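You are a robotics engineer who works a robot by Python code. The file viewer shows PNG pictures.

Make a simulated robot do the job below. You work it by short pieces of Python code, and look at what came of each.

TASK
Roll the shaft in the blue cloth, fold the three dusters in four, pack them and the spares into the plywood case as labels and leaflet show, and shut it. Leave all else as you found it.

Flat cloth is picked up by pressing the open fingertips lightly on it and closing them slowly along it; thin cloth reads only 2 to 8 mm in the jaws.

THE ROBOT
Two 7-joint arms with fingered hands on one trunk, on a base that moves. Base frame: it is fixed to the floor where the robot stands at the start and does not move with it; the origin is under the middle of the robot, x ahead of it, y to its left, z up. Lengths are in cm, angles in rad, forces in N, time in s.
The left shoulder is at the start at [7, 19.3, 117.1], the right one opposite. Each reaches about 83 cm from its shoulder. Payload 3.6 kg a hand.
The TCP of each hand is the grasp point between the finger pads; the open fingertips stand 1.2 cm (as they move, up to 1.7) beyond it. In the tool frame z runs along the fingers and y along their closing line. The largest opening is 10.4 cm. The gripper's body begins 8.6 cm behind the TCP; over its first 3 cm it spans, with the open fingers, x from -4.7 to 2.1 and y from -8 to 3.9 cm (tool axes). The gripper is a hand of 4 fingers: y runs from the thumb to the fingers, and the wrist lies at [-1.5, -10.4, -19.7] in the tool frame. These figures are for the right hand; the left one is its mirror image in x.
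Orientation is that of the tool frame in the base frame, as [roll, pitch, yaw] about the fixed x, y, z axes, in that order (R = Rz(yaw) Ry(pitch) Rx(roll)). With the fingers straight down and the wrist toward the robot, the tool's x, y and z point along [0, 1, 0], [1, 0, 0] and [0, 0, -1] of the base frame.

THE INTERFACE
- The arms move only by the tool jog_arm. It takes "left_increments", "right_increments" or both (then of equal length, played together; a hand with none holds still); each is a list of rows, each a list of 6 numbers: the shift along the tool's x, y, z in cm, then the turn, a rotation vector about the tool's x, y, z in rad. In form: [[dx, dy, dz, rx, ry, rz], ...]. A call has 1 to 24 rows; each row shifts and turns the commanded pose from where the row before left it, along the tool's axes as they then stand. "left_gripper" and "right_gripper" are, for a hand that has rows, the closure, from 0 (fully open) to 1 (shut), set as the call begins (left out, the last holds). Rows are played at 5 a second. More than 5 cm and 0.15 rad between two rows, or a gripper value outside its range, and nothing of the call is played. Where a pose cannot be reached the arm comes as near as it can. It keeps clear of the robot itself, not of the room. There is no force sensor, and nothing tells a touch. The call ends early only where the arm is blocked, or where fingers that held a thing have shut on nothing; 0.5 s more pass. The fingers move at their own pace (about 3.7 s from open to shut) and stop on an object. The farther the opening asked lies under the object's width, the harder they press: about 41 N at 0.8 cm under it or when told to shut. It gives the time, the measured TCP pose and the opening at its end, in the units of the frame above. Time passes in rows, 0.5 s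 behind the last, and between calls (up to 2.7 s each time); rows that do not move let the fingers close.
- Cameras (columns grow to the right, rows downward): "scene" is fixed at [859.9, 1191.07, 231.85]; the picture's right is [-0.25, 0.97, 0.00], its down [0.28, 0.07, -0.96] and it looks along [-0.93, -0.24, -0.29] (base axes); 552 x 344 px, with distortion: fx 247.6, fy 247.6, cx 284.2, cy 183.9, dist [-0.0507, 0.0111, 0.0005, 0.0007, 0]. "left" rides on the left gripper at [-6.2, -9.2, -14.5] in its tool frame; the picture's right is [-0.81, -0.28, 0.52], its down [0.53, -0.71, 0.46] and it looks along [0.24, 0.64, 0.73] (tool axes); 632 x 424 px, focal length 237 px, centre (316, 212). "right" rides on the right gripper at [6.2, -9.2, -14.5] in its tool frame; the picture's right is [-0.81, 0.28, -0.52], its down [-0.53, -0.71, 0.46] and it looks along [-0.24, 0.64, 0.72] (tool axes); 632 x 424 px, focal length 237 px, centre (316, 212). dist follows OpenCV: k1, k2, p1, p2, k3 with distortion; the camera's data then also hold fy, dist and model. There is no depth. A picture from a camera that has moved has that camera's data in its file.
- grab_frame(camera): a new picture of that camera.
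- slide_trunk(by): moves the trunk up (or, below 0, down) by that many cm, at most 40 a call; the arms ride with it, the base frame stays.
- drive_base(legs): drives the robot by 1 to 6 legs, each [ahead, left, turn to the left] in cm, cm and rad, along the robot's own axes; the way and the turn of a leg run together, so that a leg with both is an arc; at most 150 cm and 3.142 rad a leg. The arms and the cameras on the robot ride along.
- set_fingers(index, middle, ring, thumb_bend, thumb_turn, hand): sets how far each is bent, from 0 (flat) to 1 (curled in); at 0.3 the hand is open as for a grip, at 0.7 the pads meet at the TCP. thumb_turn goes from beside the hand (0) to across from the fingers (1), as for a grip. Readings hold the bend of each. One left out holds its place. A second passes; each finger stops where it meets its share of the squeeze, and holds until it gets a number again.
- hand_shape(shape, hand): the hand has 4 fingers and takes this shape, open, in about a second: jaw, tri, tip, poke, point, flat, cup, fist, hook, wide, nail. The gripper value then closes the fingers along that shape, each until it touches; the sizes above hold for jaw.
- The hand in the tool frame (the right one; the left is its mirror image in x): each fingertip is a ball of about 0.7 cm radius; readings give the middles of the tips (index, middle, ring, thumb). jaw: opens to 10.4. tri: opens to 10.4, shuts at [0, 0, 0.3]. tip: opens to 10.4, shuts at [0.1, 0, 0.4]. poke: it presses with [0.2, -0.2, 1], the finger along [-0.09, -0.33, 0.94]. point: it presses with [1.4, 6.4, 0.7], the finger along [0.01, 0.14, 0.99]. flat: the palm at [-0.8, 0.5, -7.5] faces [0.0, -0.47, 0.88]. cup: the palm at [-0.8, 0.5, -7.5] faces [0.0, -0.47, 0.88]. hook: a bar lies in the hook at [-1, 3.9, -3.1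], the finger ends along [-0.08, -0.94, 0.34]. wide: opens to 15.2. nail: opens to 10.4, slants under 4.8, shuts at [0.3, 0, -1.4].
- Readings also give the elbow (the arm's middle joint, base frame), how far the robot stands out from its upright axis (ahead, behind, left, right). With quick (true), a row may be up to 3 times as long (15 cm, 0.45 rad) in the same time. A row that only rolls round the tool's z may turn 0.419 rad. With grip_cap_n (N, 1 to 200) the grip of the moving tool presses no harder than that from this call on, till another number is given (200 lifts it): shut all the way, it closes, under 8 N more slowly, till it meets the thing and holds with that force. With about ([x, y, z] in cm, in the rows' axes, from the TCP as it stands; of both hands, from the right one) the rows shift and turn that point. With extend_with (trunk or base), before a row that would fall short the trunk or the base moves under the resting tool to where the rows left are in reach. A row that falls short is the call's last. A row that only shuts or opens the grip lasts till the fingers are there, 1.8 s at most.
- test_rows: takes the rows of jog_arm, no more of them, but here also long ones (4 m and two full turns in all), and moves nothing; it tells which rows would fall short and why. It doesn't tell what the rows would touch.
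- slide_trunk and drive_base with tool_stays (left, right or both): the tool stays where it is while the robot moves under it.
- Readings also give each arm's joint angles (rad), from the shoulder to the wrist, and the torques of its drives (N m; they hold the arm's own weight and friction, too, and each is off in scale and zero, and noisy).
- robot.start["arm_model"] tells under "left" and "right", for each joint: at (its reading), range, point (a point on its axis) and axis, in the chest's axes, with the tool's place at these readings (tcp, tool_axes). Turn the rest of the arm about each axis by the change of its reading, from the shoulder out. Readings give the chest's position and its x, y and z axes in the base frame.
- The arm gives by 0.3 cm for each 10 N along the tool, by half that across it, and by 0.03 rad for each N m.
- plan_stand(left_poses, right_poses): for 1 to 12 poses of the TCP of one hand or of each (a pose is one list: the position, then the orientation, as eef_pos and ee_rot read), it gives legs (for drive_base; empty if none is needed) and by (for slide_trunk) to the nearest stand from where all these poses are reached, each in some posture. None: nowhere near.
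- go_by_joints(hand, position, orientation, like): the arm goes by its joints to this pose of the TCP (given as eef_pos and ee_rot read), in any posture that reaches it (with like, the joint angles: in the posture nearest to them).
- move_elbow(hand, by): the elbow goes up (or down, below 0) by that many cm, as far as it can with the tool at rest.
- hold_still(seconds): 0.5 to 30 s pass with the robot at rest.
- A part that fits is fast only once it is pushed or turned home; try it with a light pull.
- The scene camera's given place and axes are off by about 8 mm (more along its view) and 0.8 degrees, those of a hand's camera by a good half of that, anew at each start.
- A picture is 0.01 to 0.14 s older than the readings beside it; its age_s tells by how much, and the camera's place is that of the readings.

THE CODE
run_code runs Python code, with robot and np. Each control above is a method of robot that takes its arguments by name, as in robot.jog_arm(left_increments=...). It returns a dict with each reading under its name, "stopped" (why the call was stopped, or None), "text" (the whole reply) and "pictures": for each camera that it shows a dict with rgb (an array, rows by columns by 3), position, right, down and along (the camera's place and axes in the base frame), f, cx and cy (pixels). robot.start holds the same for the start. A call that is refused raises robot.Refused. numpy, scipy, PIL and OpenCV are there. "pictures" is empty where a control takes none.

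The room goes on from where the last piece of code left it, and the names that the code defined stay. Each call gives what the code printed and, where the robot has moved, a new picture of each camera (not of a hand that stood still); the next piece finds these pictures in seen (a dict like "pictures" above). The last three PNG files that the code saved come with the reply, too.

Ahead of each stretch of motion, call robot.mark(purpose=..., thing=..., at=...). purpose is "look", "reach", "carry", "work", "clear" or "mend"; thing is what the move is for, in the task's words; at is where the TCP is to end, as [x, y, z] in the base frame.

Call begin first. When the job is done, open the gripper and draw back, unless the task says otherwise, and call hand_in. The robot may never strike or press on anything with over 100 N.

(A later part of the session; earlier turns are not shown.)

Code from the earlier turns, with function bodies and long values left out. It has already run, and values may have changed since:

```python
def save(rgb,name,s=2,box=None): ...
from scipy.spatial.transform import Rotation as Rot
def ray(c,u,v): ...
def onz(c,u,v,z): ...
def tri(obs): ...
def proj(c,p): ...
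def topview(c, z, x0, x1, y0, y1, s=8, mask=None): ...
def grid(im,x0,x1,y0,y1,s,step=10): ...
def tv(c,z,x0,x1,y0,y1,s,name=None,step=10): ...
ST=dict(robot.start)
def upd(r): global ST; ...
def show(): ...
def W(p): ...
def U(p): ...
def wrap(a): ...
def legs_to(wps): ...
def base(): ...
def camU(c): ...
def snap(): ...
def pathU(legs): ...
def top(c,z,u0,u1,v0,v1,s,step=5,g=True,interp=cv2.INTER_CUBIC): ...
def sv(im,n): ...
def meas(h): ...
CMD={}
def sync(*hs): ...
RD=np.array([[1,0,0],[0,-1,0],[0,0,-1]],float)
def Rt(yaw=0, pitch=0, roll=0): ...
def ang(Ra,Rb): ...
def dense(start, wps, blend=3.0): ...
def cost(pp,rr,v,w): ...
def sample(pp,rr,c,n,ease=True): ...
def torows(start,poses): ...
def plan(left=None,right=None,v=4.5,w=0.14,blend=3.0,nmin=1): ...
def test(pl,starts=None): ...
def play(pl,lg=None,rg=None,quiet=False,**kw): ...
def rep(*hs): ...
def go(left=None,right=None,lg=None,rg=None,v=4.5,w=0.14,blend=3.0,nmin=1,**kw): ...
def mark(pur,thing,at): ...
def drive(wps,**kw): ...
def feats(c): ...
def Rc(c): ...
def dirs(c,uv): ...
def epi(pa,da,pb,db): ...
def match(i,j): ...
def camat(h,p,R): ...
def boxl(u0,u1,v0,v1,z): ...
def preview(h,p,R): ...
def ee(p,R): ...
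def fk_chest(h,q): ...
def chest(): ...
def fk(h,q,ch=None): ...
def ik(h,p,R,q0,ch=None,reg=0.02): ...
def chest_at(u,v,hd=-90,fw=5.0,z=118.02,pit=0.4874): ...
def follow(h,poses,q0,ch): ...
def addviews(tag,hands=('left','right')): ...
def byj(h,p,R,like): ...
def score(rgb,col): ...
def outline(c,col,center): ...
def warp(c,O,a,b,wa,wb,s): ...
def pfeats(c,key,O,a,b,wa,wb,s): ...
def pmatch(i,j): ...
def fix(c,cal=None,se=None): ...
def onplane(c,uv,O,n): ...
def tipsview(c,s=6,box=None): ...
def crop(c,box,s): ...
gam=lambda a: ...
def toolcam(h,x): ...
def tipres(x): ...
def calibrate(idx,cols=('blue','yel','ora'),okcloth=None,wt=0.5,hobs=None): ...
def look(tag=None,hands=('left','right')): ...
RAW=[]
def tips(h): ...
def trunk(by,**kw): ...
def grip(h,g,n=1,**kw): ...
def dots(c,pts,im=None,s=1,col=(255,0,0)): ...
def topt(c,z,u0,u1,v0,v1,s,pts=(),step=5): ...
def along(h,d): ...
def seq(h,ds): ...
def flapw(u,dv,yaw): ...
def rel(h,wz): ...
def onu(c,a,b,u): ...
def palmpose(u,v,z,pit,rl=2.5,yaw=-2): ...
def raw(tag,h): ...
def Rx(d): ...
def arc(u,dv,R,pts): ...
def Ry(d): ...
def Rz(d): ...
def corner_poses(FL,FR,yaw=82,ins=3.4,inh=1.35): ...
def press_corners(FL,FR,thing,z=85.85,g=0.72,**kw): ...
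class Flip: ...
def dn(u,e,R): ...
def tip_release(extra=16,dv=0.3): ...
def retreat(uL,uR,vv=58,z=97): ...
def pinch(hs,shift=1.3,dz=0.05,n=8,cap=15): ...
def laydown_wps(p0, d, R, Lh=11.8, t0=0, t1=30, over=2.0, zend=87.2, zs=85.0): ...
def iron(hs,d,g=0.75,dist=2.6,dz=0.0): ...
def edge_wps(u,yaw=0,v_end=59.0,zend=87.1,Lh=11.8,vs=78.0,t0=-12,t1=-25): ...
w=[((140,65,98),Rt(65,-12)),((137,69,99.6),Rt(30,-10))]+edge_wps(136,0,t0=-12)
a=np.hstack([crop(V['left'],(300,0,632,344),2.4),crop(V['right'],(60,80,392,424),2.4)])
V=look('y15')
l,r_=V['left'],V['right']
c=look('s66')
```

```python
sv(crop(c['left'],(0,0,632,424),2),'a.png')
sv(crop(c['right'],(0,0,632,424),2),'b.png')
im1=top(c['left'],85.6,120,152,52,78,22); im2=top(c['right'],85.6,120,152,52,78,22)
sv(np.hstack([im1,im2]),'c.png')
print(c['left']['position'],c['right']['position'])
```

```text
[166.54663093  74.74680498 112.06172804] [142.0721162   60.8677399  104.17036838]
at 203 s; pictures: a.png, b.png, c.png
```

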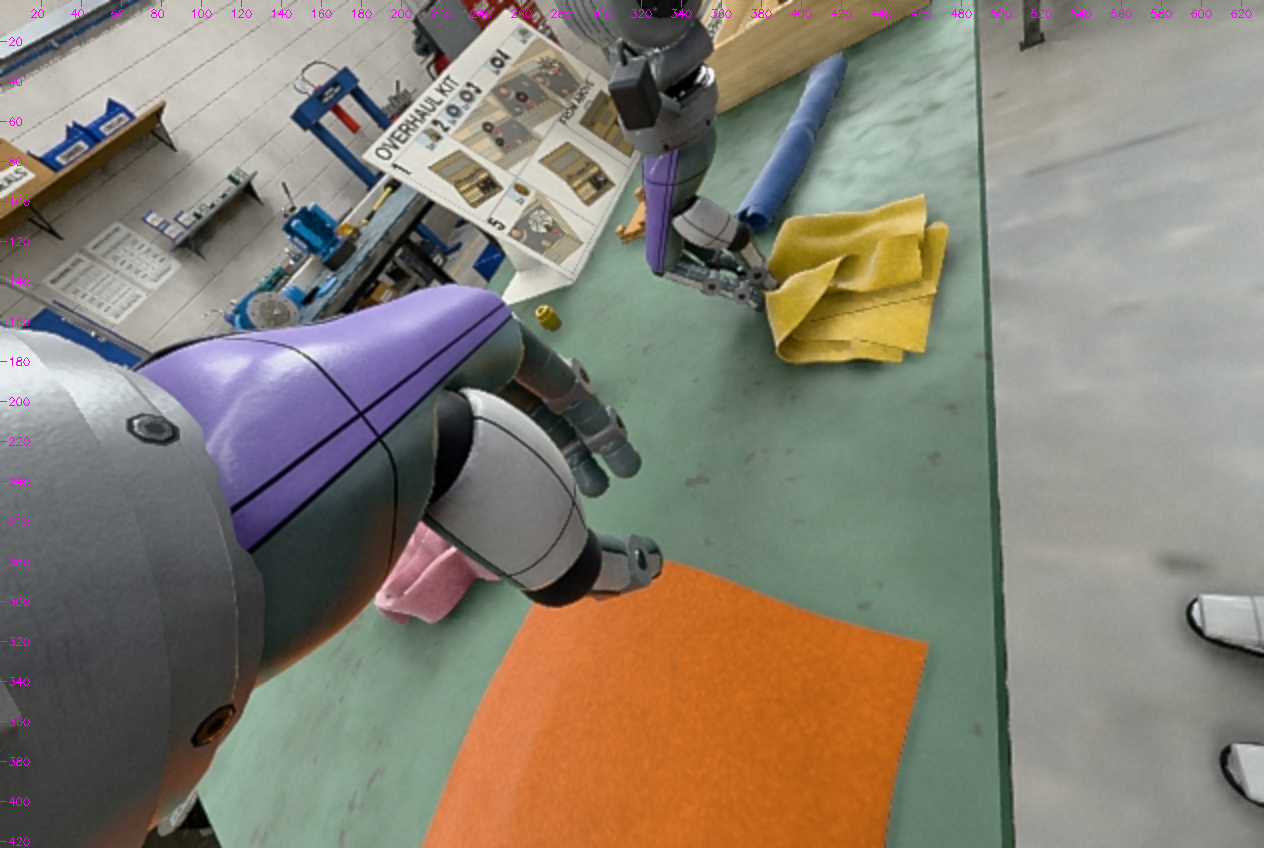

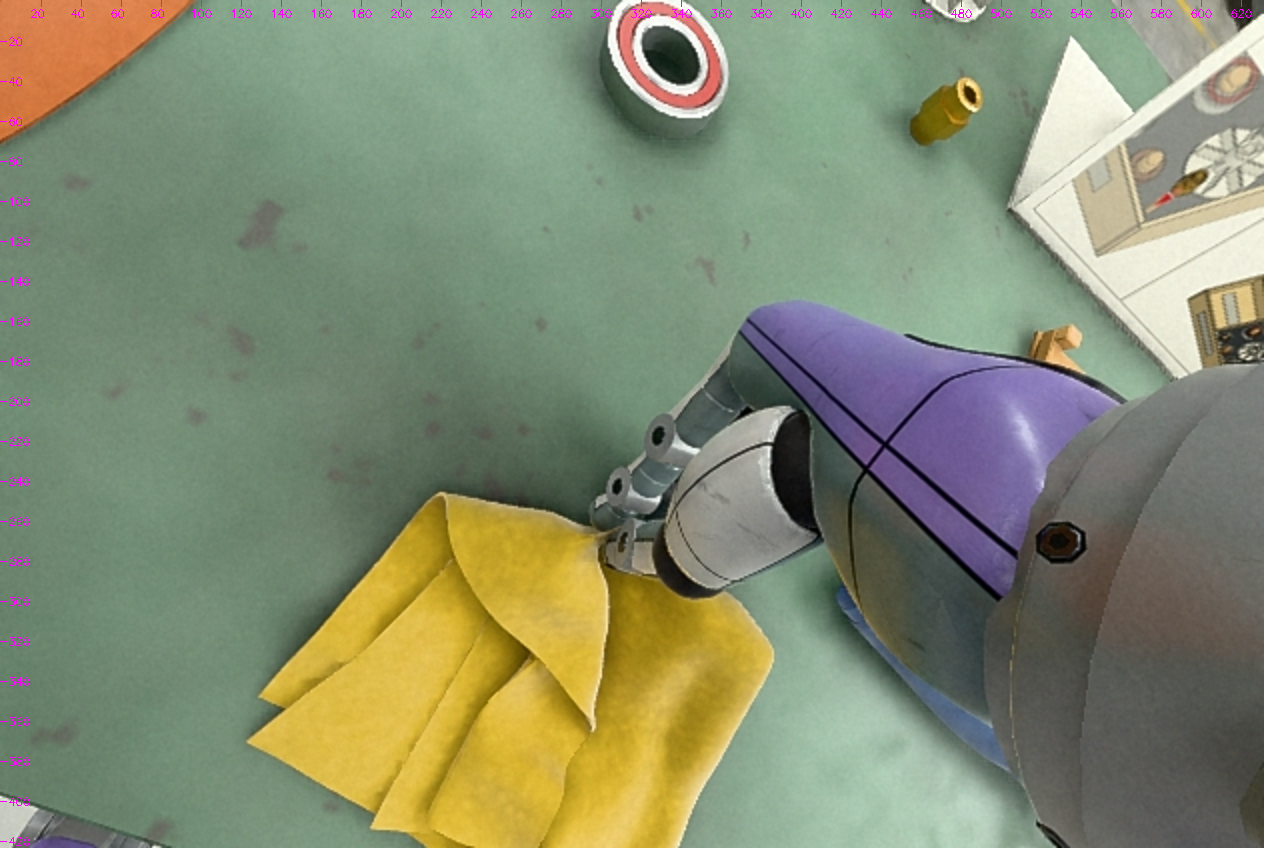

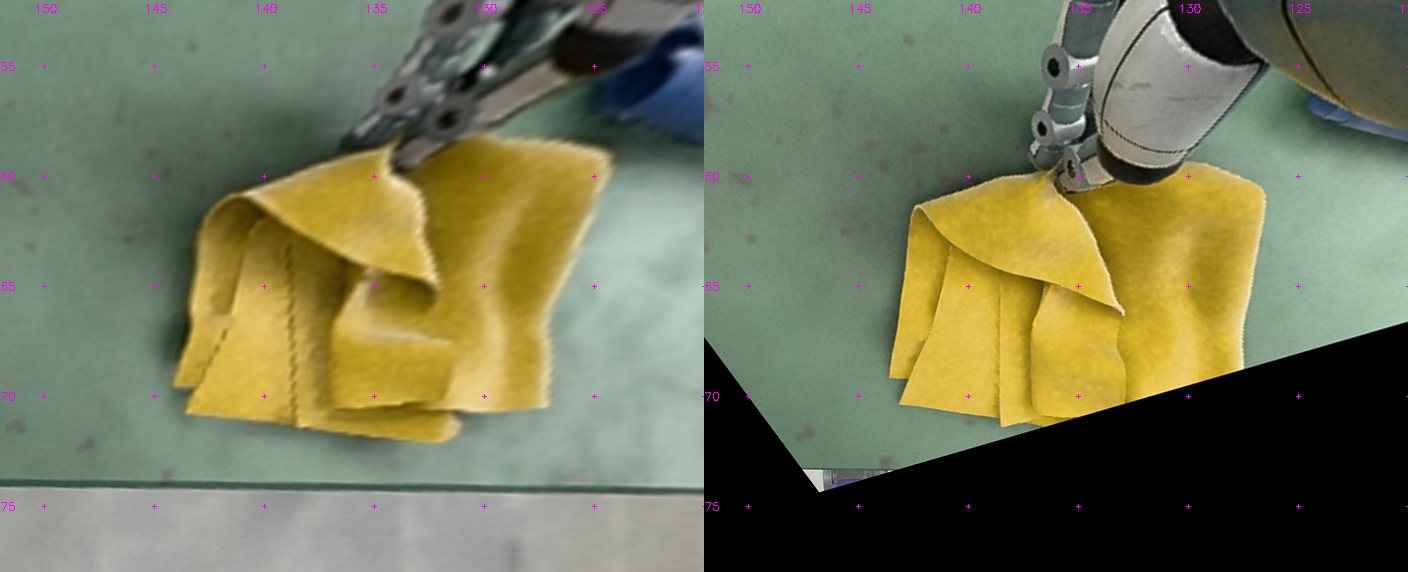

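```python
sv(crop(c['left'],(365,85,485,195),8),'a.png')
sv(crop(c['right'],(110,230,400,424),4.5),'b.png')
print(ST['text'] if 'text' in ST else ST.keys())
```

```text
clock: 0.0
left_eef_pos: [28.97, 37.44, 124.38]
left_ee_rot: [-3.142, -0.002, 1.571]
left_width: 10.36
left_shape: jaw
left_bend: [0.3, 0.3, 0.3, 0.3, 0.97]
left_fingertips: [[-0.58, 5.8, 0.35], [1.06, 5.86, 0.36], [2.75, 6.02, 0.01], [0.03, -5.92, 0.22]]
left_joint angles: [1.539, 1.927, -0.126, 2.084, 2.004, -1.662, 0.438]
left_joint torques: [1.1, 6.02, 4.71, -2.51, -0.27, 0.61, 0.07]
left_elbow: [-0.7, 48.6, 124.8]
right_eef_pos: [41.99, 0.61, 122.18]
right_ee_rot: [-3.142, 0.0, 1.571]
right_width: 10.36
right_shape: jaw
right_bend: [0.3, 0.3, 0.3, 0.3, 0.97]
right_fingertips: [[0.56, 5.81, 0.36], [-1.13, 5.94, 0.39], [-2.77, 5.93, 0.07], [-0.02, -5.9, 0.2]]
right_joint angles: [2.697, 0.41, -1.4, 1.911, -1.52, 1.731, -1.637]
right_joint torques: [11.21, 0.18, 4.61, -3.97, -0.44, -0.15, -0.05]
right_elbow: [30.6, -29.0, 135.2]
trunk travel left (down, up): [-40.4, 13.2]
robot x, y, heading: [0.22, -0.16, 0.001]
stands out: [50.0, 26.0, 56.0, 35.0]
chest position: [5.21, -0.0, 118.02]
chest axes: [[0.8836, 0.0, -0.4683], [0.0, 1.0, 0.0], [0.4683, 0.0, 0.8836]]
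at 203 s; pictures: a.png, b.png
```

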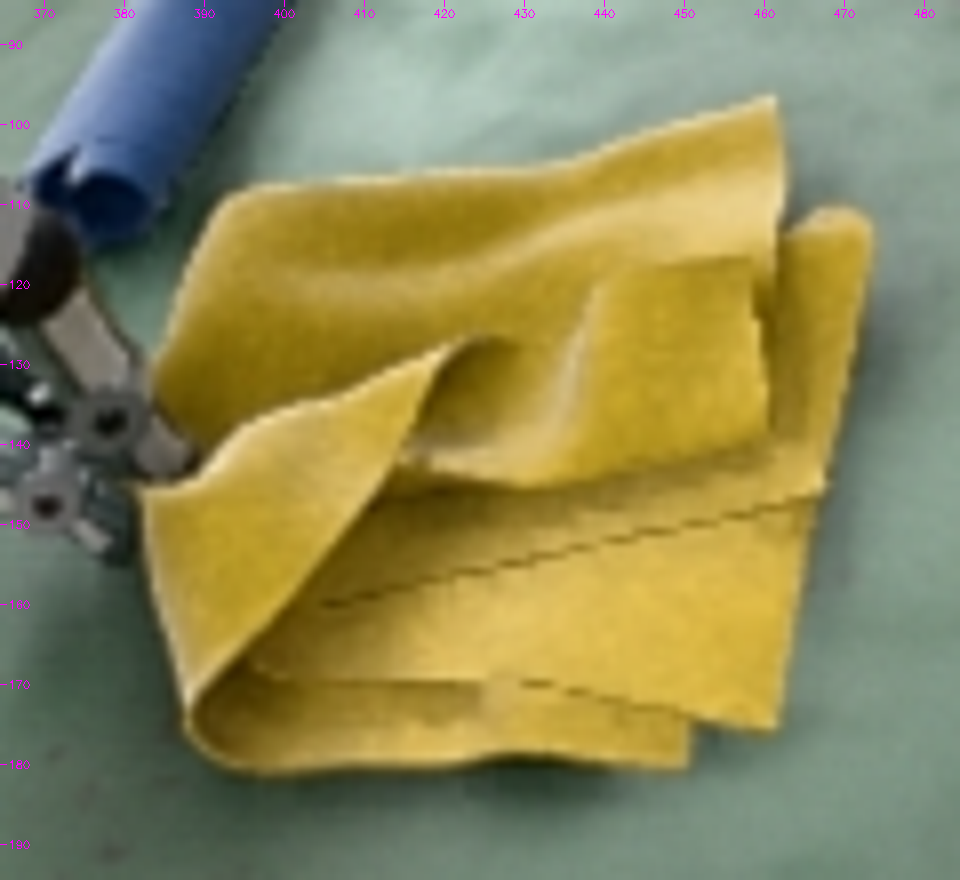

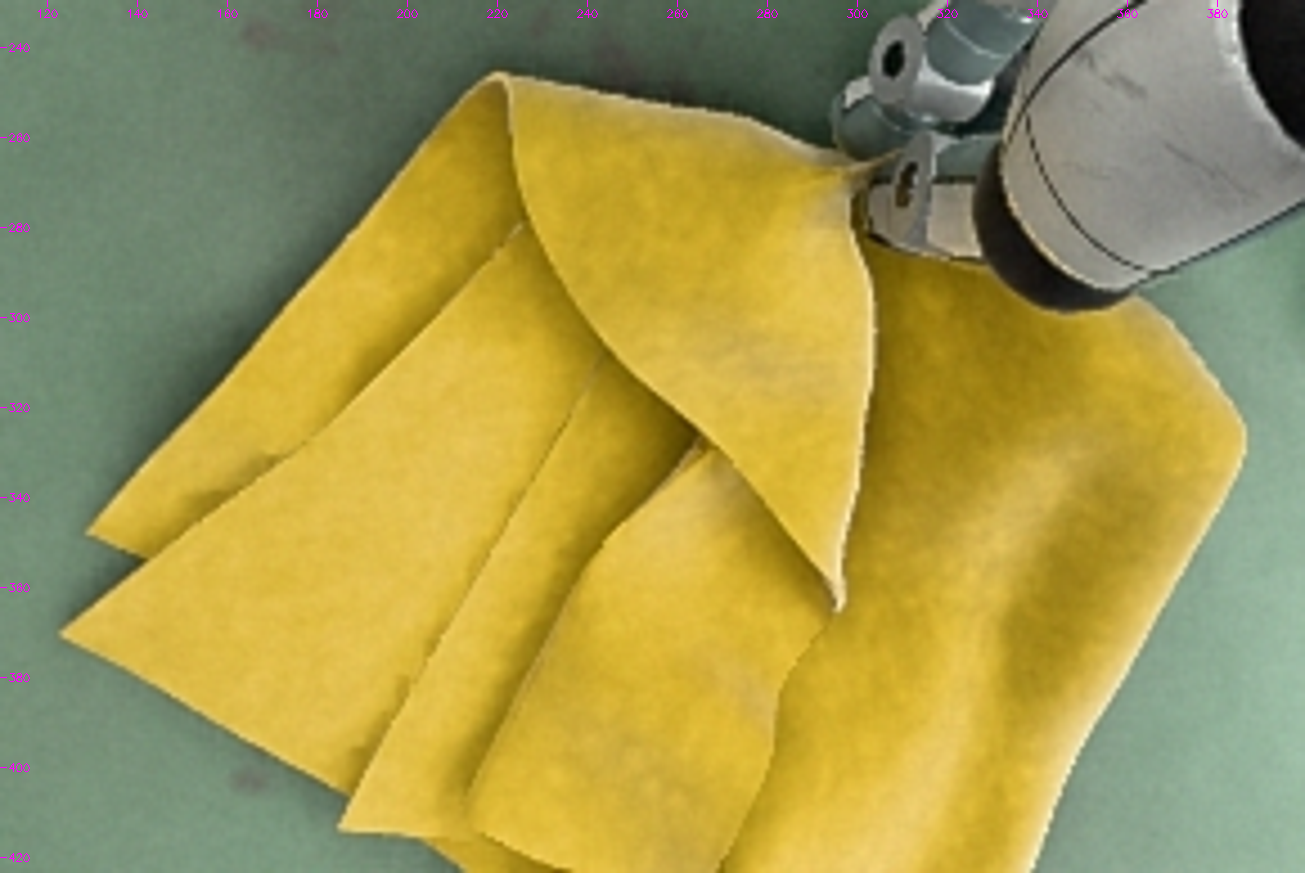

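```python
for i,c_ in enumerate(RAW):
    if i>=len(RAW)-44: print(i,c_['tag'],c_['hand'],c_['tool'][0].round(1),Rot.from_matrix(c_['tool'][1]@RD.T).as_euler('xyz',degrees=True).round(0),c_['tips'][[0,3],1].round(1))
```

```text
44 g3 left [110.5  61.9  88.7] [-0.  0. -8.] [ 1.1 -2.8]
45 g3 right [93.  61.8 98.2] [-12.   0.  52.] [ 1.9 -2.1]
46 g4 left [110.5  48.9  93.7] [ -0.   0. -17.] [ 1.1 -2.8]
47 g4 right [92.9 55.9 97.2] [-25.   0.  52.] [ 1.9 -2.1]
48 g5 left [110.5  56.9  87.6] [ -2. -13. -17.] [ 1.  -2.8]
49 g5 right [92.9 55.9 97.2] [-25.   0.  52.] [ 1.9 -2.1]
50 g6 left [110.5  58.4  86.8] [  9.  -8. -19.] [ 3.7 -3.4]
51 g6 right [92.9 55.9 97.2] [-25.   0.  52.] [ 1.9 -2.1]
52 roll left [119.5  58.9 100.1] [ -0.  -0. -50.] [ 3.3 -3.4]
53 roll right [ 97.4  58.9 100.2] [ 0.  0. 50.] [ 2.1 -2.3]
54 y0 left [152.6  54.6  96.2] [ -0.  -0. -50.] [ 3.3 -3.4]
55 y0 right [130.6  54.6  96.3] [-0.  0. 50.] [ 2.1 -2.3]
56 y1 left [151.4  46.9  86.2] [ -0.  -0. -81.] [ 2.1 -2.2]
57 y1 right [132.3  46.6  86.2] [-0.  0. 83.] [ 2.1 -2.3]
58 y2 left [150.3  63.2  93.3] [ -6. -38. -79.] [0.4 0.2]
59 y2 right [133.2  62.9  93.4] [-6. 37. 81.] [ 0.  -0.7]
60 y3 left [148.4  59.5  87. ] [ -0.  -0. -82.] [ 2.2 -2.3]
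61 y3 right [133.2  62.9  93.3] [-6. 38. 81.] [ 0.  -0.7]
62 y4 left [151.5  59.6  96.1] [ -4. -28. -81.] [ 0.  -0.8]
63 y4 right [133.9  59.5  96.1] [-4. 30. 82.] [ 0.  -0.7]
64 y5 left [151.5  70.3  87.1] [-13. -57. -75.] [ 0.  -0.6]
65 y5 right [133.8  67.6  86.9] [-11.  57.  77.] [ 0.2 -0.7]
66 y6 left [153.1  58.   97. ] [ -4.  -7. -60.] [ 2.2 -2.4]
67 y6 right [130.   58.   96.9] [-4.  7. 60.] [ 2.1 -2.1]
68 y7 left [151.5  61.9  86.3] [-0.  0. -1.] [ 2. -2.]
69 y7 right [133.   60.5  86.3] [0. 0. 9.] [ 1.9 -2. ]
70 y8 left [151.2  47.   99.5] [-10.   0.  -5.] [ 0.5 -0.8]
71 y8 right [132.9  47.   99.5] [-10.   0.   5.] [ 0.3 -1.1]
72 y9 left [151.2  52.2  86.8] [25.  2. -5.] [ 0.5 -0.8]
73 y9 right [132.8  52.2  86.8] [25. -2.  5.] [ 0.3 -1. ]
74 y10 left [151.9  54.   96. ] [ -0.  -0. -25.] [ 2.  -2.1]
75 y10 right [131.   54.   95.9] [-0.  0. 25.] [ 2.  -2.1]
76 y11 left [160.   58.   96.9] [ -8.  -0. -45.] [ 2.  -2.1]
77 y11 right [142.5  58.7  86.3] [ 0.  0. 90.] [-0.1 -1.2]
78 y12 left [160.   58.   96.9] [ -8.  -0. -45.] [ 2.  -2.1]
79 y12 right [144.   62.5  99.2] [ 0.  0. 90.] [-0.1 -1. ]
80 y13 left [165.   60.   96.9] [ -8.  -0. -50.] [ 2.  -2.1]
81 y13 right [144.6  64.   87. ] [25.  0. 90.] [-0.1 -1. ]
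82 y14 left [161.1  63.   99.2] [ -8.  -0. -55.] [ 2.  -2.1]
83 y14 right [135.9  77.9  92.6] [16.  0.  0.] [-0.1 -1. ]
84 y15 left [161.1  63.   99.2] [ -8.  -0. -55.] [ 2.  -2.1]
85 y15 right [135.9  58.9  87.2] [25. -0.  0.] [-0.1 -1. ]
86 s66 left [161.1  63.   99.2] [ -8.  -0. -55.] [ 2.  -2.1]
87 s66 right [135.9  58.9  87.2] [25. -0.  0.] [-0.1 -1. ]
at 203 s; pictures: none, as the robot has not moved
```

```python
def F_(i): return fix(RAW[i])
row1=np.hstack([topt(F_(i),85.2,124,160,40,76,11) for i in (66,68,69)])
row2=np.hstack([topt(F_(i),85.2,124,160,40,76,11) for i in (72,74,75)])
sv(np.vstack([row1,row2]),'a.png')
sv(np.vstack([np.hstack([RAW[70]['rgb'],RAW[71]['rgb']]),np.hstack([RAW[72]['rgb'],RAW[73]['rgb']])]).astype(np.uint8),'b.png')
sv(np.vstack([np.hstack([RAW[76]['rgb'],RAW[78]['rgb']]),np.hstack([RAW[80]['rgb'],RAW[82]['rgb']])]).astype(np.uint8),'c.png')
```

```text
at 203 s; pictures: a.png, b.png, c.png
```

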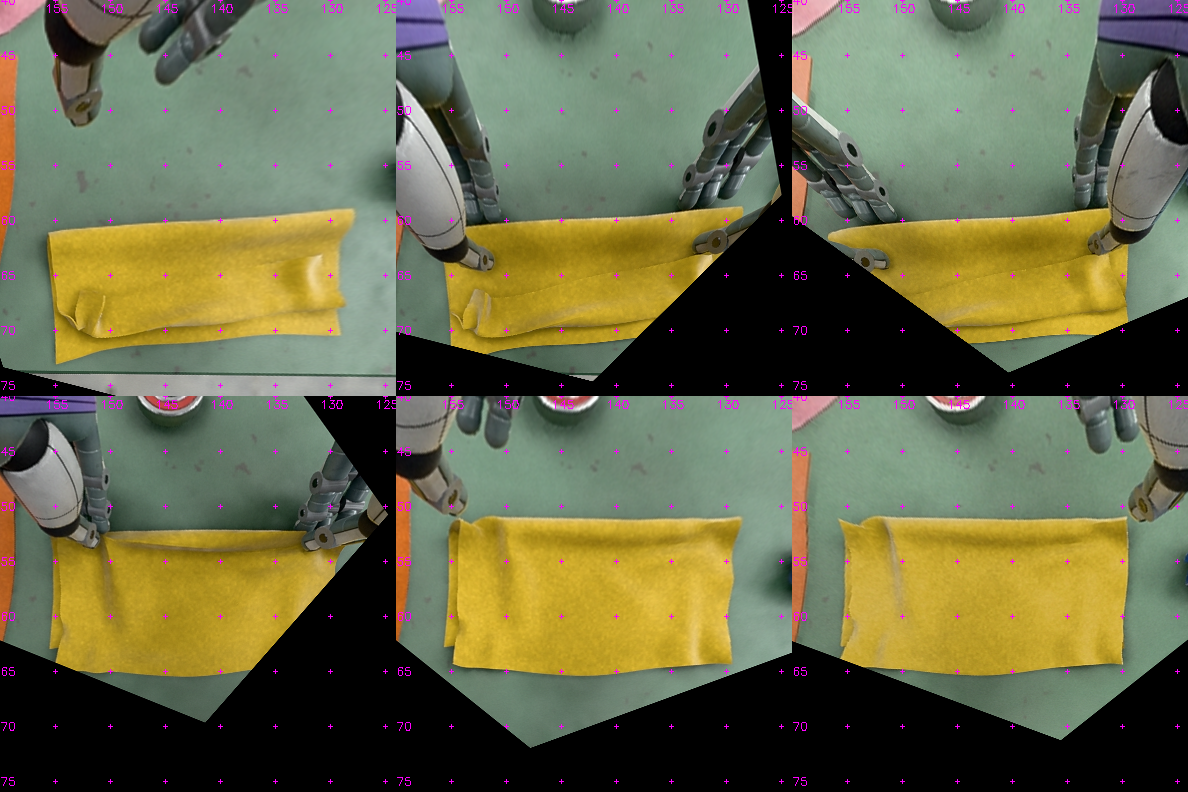

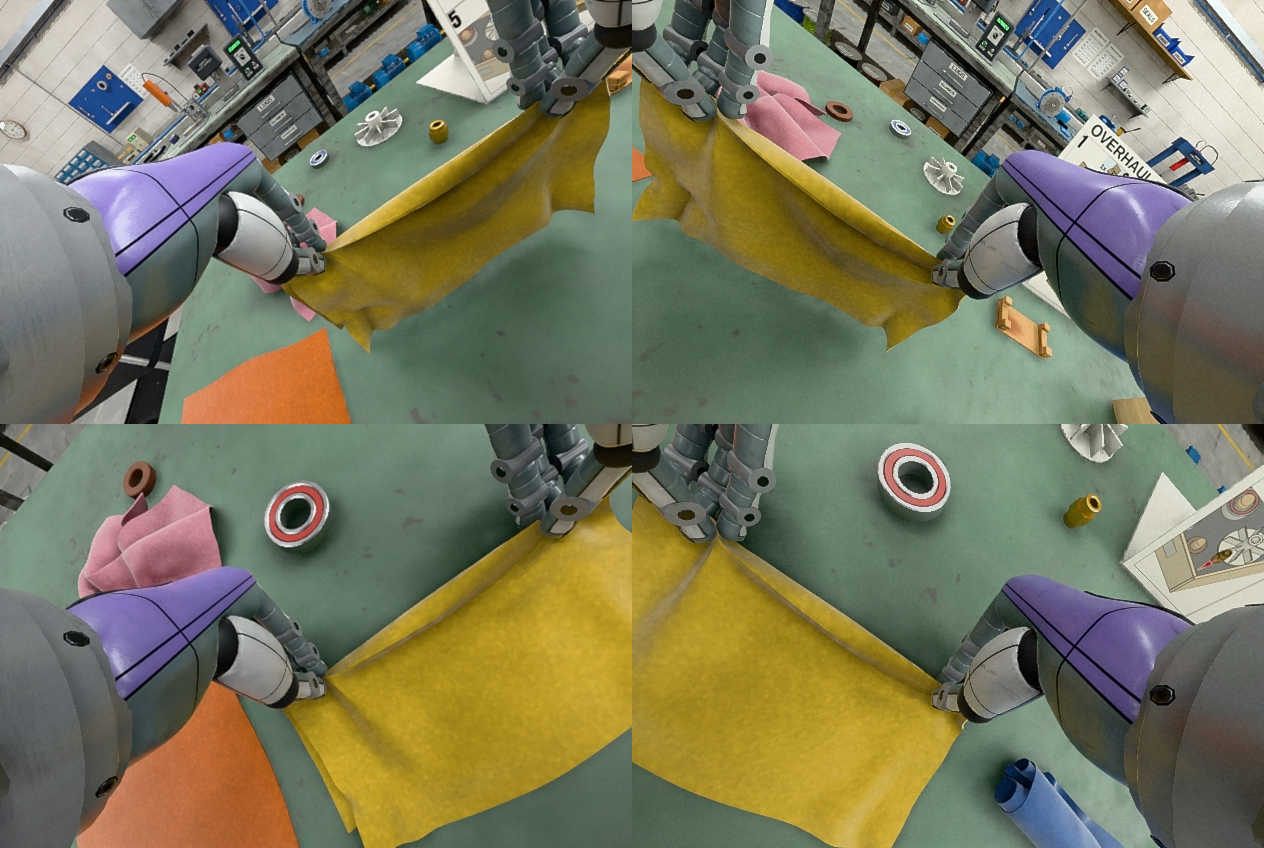

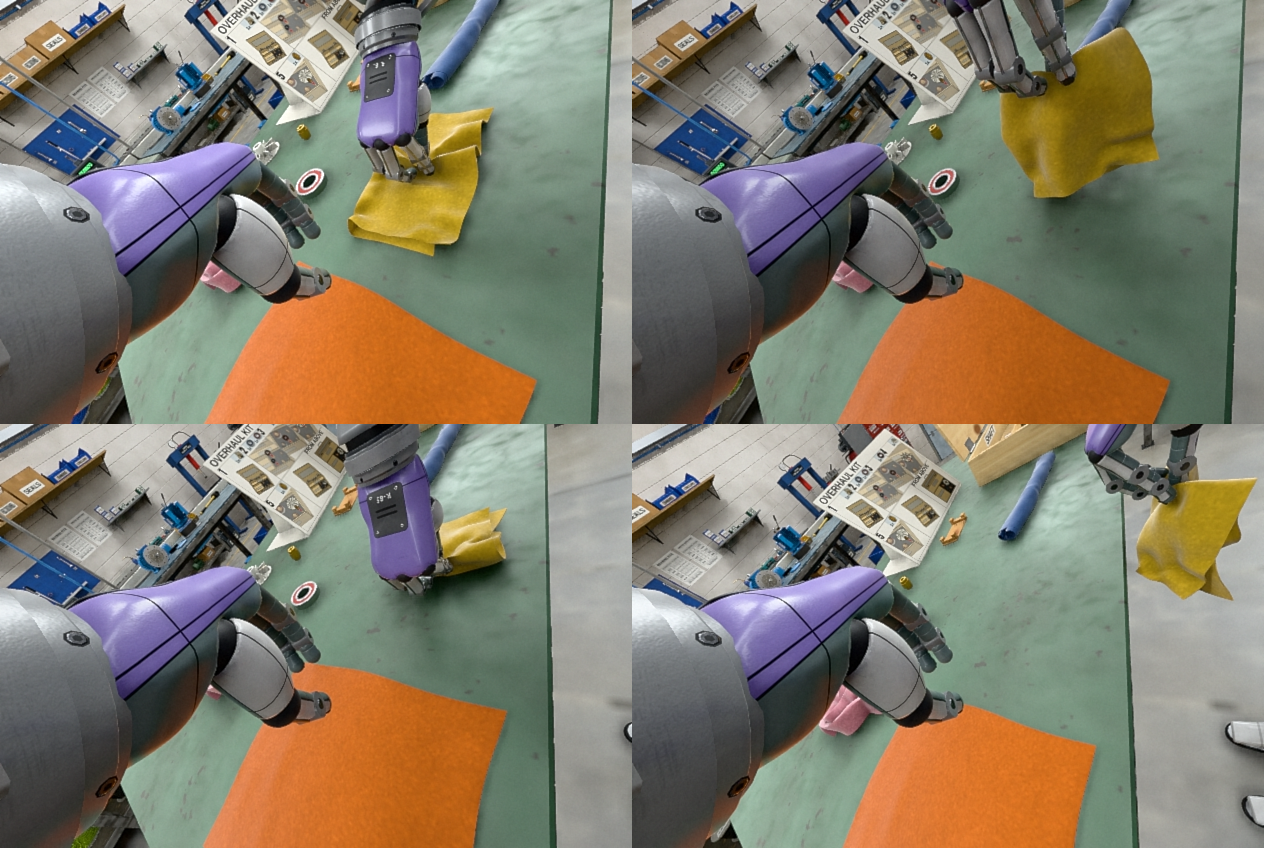

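```python
cl,cr=c['left'],c['right']
for n,(a,b) in dict(L1=((450.5,180.5),(128.5,348)),L2=((461.7,175.7),(123,370.3)),L3=((467.3,146.5),(185,413.3)),loopA=((460.7,138.2),(214,412.5)),crest=((423,126.7),(296,365))).items():
    print(n,tri([(cl,*a),(cr,*b)]))
for n,a,z in (('L2fold',(473,112.5),85.6),('L2foldb',(466,110.3),85.9),('L4fold',(461,96.5),85.6),('L4corner',(458.3,116.5),85.8),('L4hem',(461.5,121),85.6)):
    print(n,onz(cl,*a,z).round(2))
PT={'right':np.array([1.4,6.4,0.7]),'left':np.array([-1.4,6.4,0.7])}
def ptpose(h,tip,R): return (np.array(tip,float)-R@PT[h],R)
RRp=Rt(80,3); RLp=Rt(-85,3)
pl=plan(right=[(along('right',(0,0,0))+[0,-2.6,0],None),((134,56,93),Rt(15,-15)),ptpose('right',(131.5,71.4,91),RRp),ptpose('right',(131.5,71.4,85.2),RRp)],left=[ptpose('left',(140,70.5,92),RLp),ptpose('left',(138,70.5,85.3),RLp)])
print(test(pl))
```

```text
L1 (array([143.65,  69.45,  85.  ]), [0.01, 0.01])
L2 (array([143.14,  70.68,  85.03]), [0.05, 0.05])
L3 (array([138.5 ,  71.37,  85.53]), [0.03, 0.03])
loopA (array([136.92,  70.63,  85.83]), [0.04, 0.04])
crest (array([133.72,  65.77,  87.  ]), [0.12, 0.12])
L2fold [131.87  72.03  85.6 ]
L2foldb [131.32  71.19  85.9 ]
L4fold [127.14  70.45  85.6 ]
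L4corner [132.13  70.21  85.8 ]
L4hem [133.09  70.61  85.6 ]
every row is in reach
left fingertips at the last pose, as now bent (base frame): [[112.0, 112.6, 85.5], [112.7, 111.1, 85.5], [113.4, 109.5, 85.9], [116.0, 113.7, 85.4]]
right fingertips at the last pose, as now bent (base frame): [[94.7, 108.7, 85.4], [95.4, 106.7, 85.3], [95.3, 105.1, 85.7], [93.9, 107.5, 85.3]]
at 203 s; pictures: scene
```

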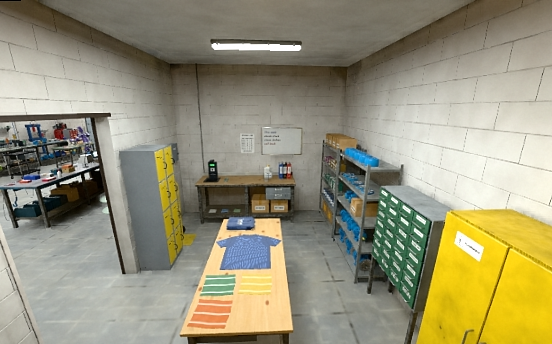

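```python
mark('mend','yellow duster',ptpose('right',(131.5,71.0,91),RRp)[0])
iron(['right'],(0,-1),g=0.75,dist=2.4,dz=0.25)
p=CMD['right'][0]
pl=plan(right=[(p+[0,-0.8,3.5],None),((131,60,93.5),Rt(30,-12)),ptpose('right',(131.0,70.5,91),RRp)],left=[ptpose('left',(140.5,70.2,91),RLp)],v=4)
t=test(pl); print(t[:40])
if t.startswith('every'):
    play(pl)
    upd(robot.hand_shape(shape='point',hand='left')); upd(robot.hand_shape(shape='point',hand='right'))
    print(ST['left_fingertips'],ST['right_fingertips']); print(tips('left').round(2),tips('right').round(2))
    c=look('y16')
    sv(np.hstack([top(c['left'],85.4,122,150,54,78,24),top(c['right'],85.4,122,150,54,78,24)]),'c.png')
```

```text
every row is in reach
left fingertips at
left at [147.08  69.33  91.47] err [ 0.05 -0.03  0.11] rot err [-0.002 -0.005 -0.   ] w 2.66 q [ 0.58  0.64 -0.73  1.93  1.19 -1.22 -0.7 ] elb [178.  90. 107.]
right at [124.34  70.21  91.45] err [-0.08 -0.02  0.09] rot err [ 0.001 -0.006  0.   ] w 2.79 q [ 0.85  1.15 -1.15  1.95  1.64 -0.79 -0.9 ] elb [ 95.  92. 119.]
[[-1.39, 6.21, -0.03], [0.99, -0.73, -5.61], [2.58, -1.04, -6.25], [-1.79, 3.11, -2.7]] [[1.45, 6.67, -0.19], [-1.02, -0.79, -5.46], [-2.63, -1.05, -5.76], [1.8, 3.17, -2.63]]
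[[140.79  70.16  91.83]
 [148.17  68.43  97.07]
 [148.65  66.88  97.7 ]
 [143.97  70.85  94.34]] [[131.17  70.44  92.02]
 [123.11  69.36  96.87]
 [122.55  67.82  97.15]
 [127.65  71.42  94.27]]
at 212 s; pictures: scene, right, left, c.png
```

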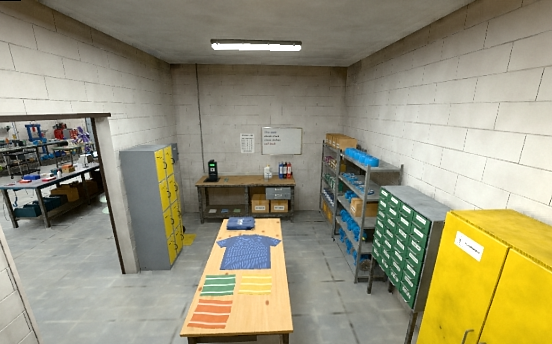

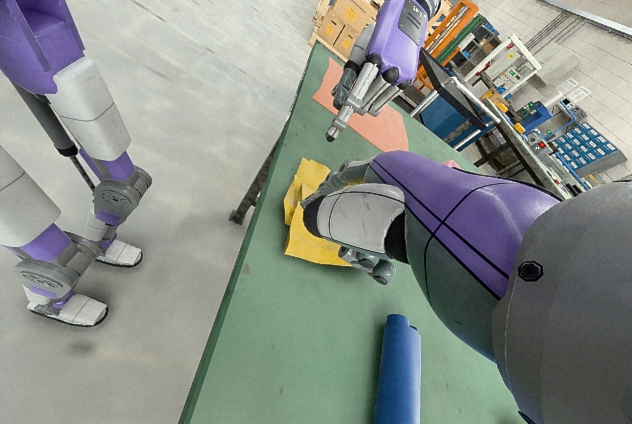

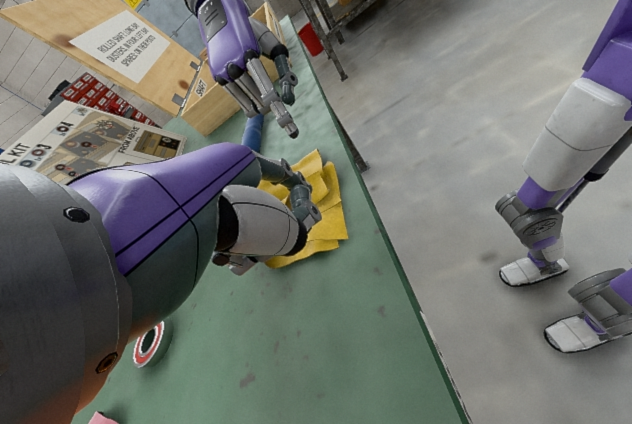

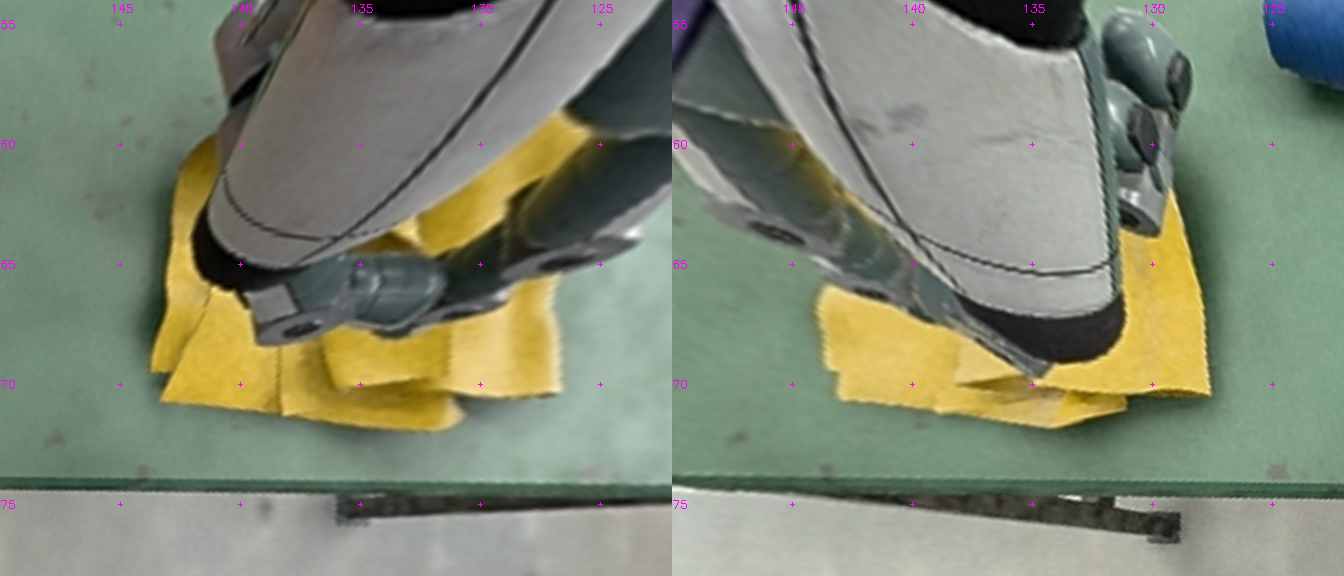

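```python
sv(crop(c['left'],(290,140,360,260),8),'a.png')
sv(crop(c['right'],(270,150,335,270),8),'b.png')
print(ST['left_bend'],ST['right_bend'])
```

```text
[0.29, 1.0, 1.0, 0.99, 0.87] [0.26, 0.98, 0.96, 0.99, 0.63]
at 212 s; pictures: a.png, b.png
```

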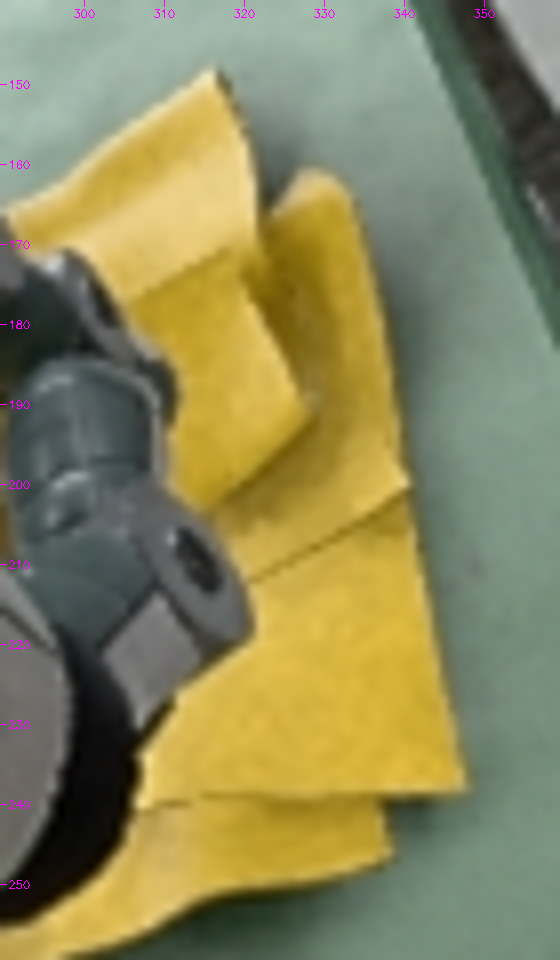

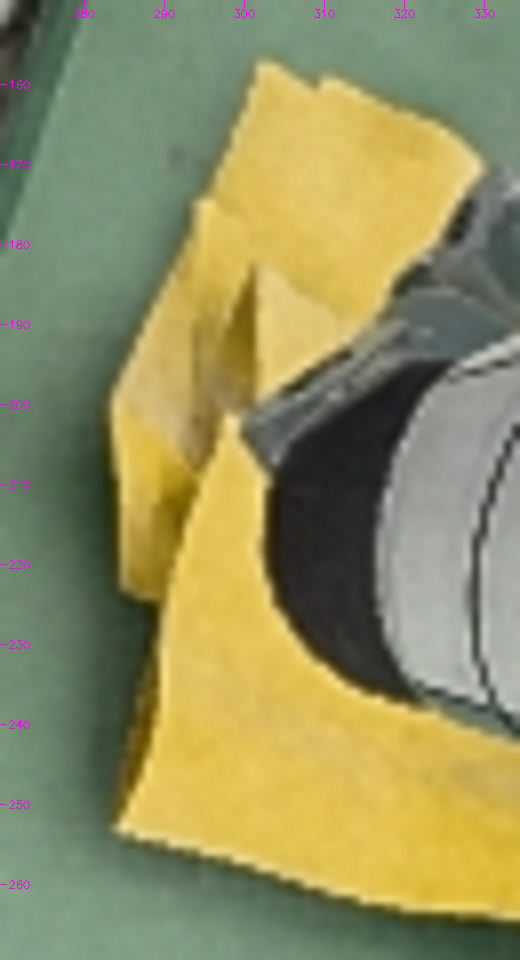

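```python
c=look('y16b'); print(ST['left_fingertips'],ST['right_fingertips'])
for h in ('left','right'): PT[h]=np.array(ST[h+'_fingertips'][0])
mark('mend','yellow duster',ptpose('left',(137.95,70.55,85.75),RLp)[0])
pl=plan(left=[ptpose('left',(138.1,70.55,88),RLp),ptpose('left',(137.95,70.55,85.75),RLp)],right=[ptpose('right',(132.7,71.55,88),RRp),ptpose('right',(132.7,71.55,85.65),RRp)],v=1.3,blend=1.0)
t=test(pl); print(t[:40])
if t.startswith('every'):
    play(pl); print(tips('left')[0].round(2),tips('right')[0].round(2),ST['left_fingertips'][0],ST['right_fingertips'][0])
    c=look('y17')
    sv(np.hstack([crop(c['left'],(250,120,400,290),4),crop(c['right'],(232,120,382,290),4)]),'c.png')
```

```text
[[-1.39, 6.21, -0.03], [0.99, -0.73, -5.61], [2.58, -1.04, -6.25], [-1.79, 3.11, -2.7]] [[1.45, 6.67, -0.19], [-1.02, -0.79, -5.46], [-2.63, -1.05, -5.76], [1.8, 3.17, -2.63]]
every row is in reach
left fingertips at
left at [144.26  69.69  85.59] err [ 0.01 -0.01  0.19] rot err [-0.002 -0.004 -0.   ] w 0.0 q [ 0.54  0.54 -0.81  1.79  1.1  -1.12 -0.78] elb [175.  91. 105.]
right at [125.89  71.24  85.31] err [-0.   -0.03  0.2 ] rot err [ 0.001 -0.007 -0.002] w 0.0 q [ 0.75  1.05 -1.2   1.84  1.57 -0.7  -0.95] elb [ 97.  92. 116.]
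[137.96  70.54  85.92] [132.33  71.52  85.64] [-1.39, 6.21, -0.03] [1.4, 6.3, 0.05]
at 214 s; pictures: scene, right, left, c.png
```

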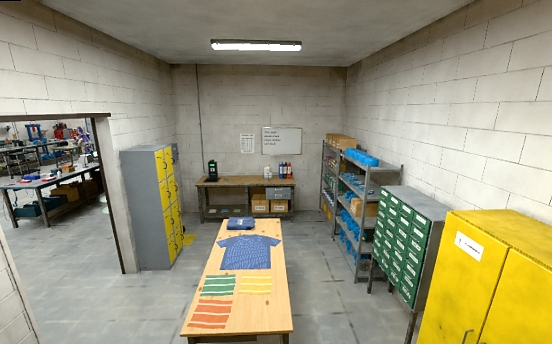

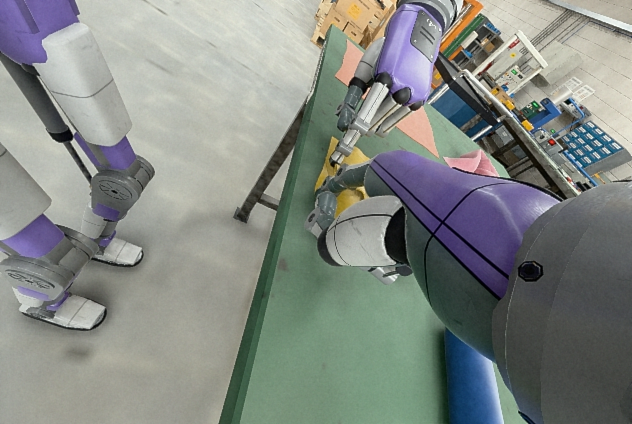

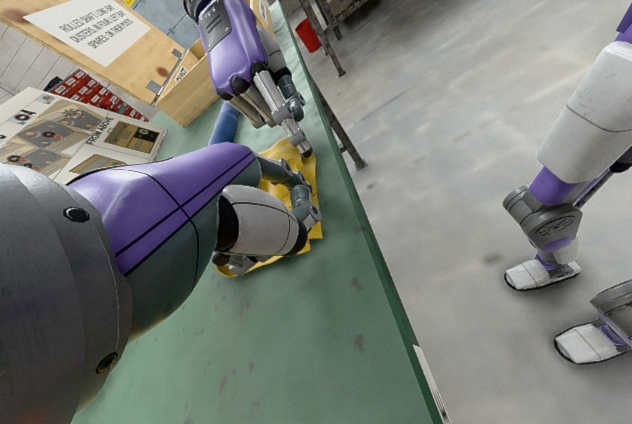

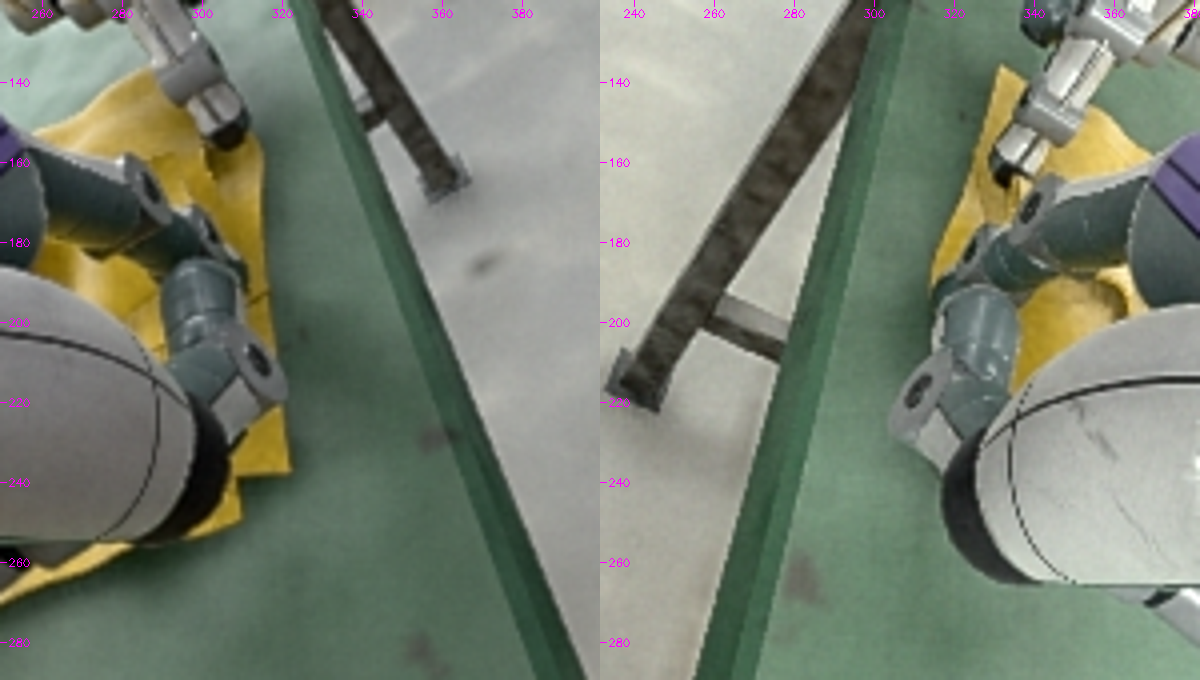

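```python
tl0=np.array(ST['left_joint torques']); tr0=np.array(ST['right_joint torques'])
play({'left':[(CMD['left'][0]+[0,0,-0.2],RLp)],'right':[(CMD['right'][0]+[0,0,-0.15],RRp)]})
print(tips('left')[0].round(2),tips('right')[0].round(2),ST['left_fingertips'][0],ST['right_fingertips'][0])
print(np.array(ST['left_joint torques'])-tl0,np.array(ST['right_joint torques'])-tr0)
```

```text
left at [144.28  69.72  85.44] err [0.03 0.01 0.24] rot err [-0.002 -0.002 -0.   ] w 9.6 q [ 0.54  0.54 -0.81  1.78  1.1  -1.11 -0.78] elb [175.  91. 105.]
right at [125.95  71.28  85.22] err [0.05 0.   0.26] rot err [ 0.001 -0.011 -0.002] w 9.6 q [ 0.75  1.05 -1.2   1.84  1.57 -0.69 -0.96] elb [ 97.  92. 116.]
[137.88  70.61  85.84] [132.38  71.48  85.72] [-1.45, 6.31, -0.08] [1.33, 6.32, -0.1]
[-0.28 -0.66 -0.48 -0.48 -0.05  0.   -0.01] [-0.25  0.54 -0.06 -0.34 -0.11 -0.05 -0.03]
at 215 s; pictures: scene, right, left
```

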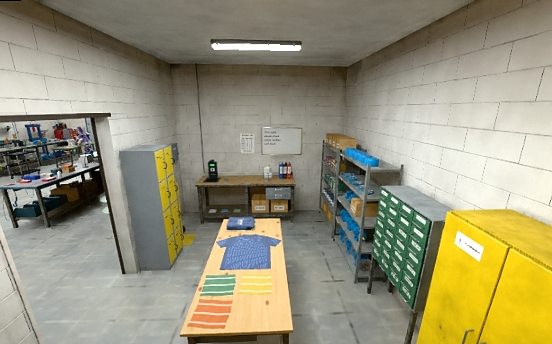

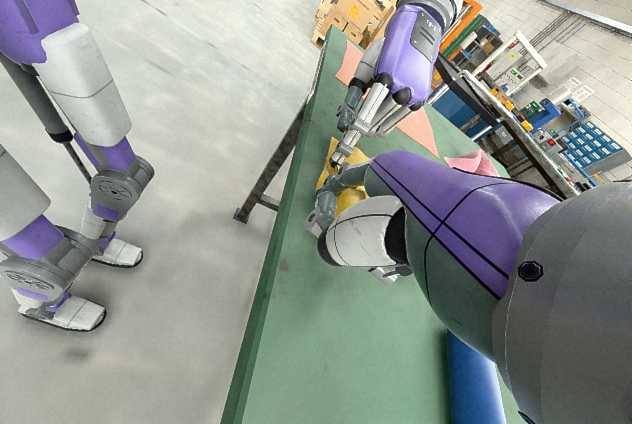

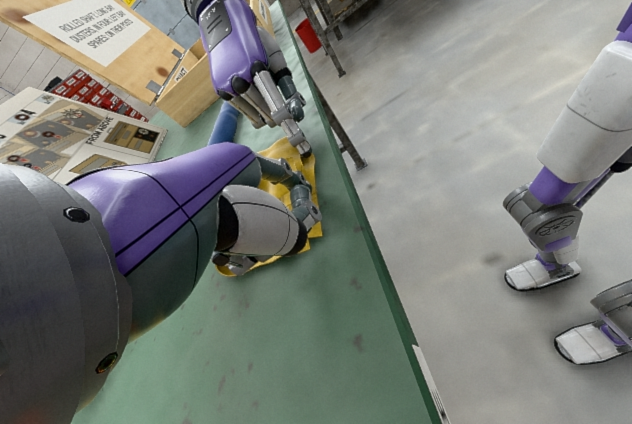

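```python
p=CMD['left'][0]; pr=CMD['right'][0]
mark('mend','yellow duster',p+[3.6,-0.6,0.1])
fs=[0.08,0.25,0.5,0.75,0.92,1.0]
play({'left':[(p+np.array([3.6*f,-0.6*f,0.1*min(1,f*3)]),RLp) for f in fs],'right':[(pr+[0,0,-0.08],RRp) for f in fs]})
print(tips('left')[0].round(2),tips('right')[0].round(2),ST['left_fingertips'][0],ST['right_fingertips'][0])
c=look('y18')
sv(np.hstack([crop(c['left'],(230,100,380,270),4),crop(c['right'],(252,100,402,270),4)]),'c.png')
```

```text
left at [147.92  69.09  85.49] err [ 0.07 -0.02  0.19] rot err [-0.002 -0.004 -0.   ] w 9.6 q [ 0.52  0.62 -0.76  1.78  1.19 -1.11 -0.86] elb [177.  91. 106.]
right at [125.96  71.26  85.22] err [ 0.07 -0.01  0.34] rot err [ 0.    -0.017 -0.004] w 0.0 q [ 0.75  1.05 -1.19  1.84  1.58 -0.69 -0.96] elb [ 97.  92. 116.]
[141.6   70.01  85.85] [132.4   71.48  85.68] [-1.47, 6.23, -0.06] [1.36, 6.31, -0.02]
at 216 s; pictures: scene, right, left, c.png
```

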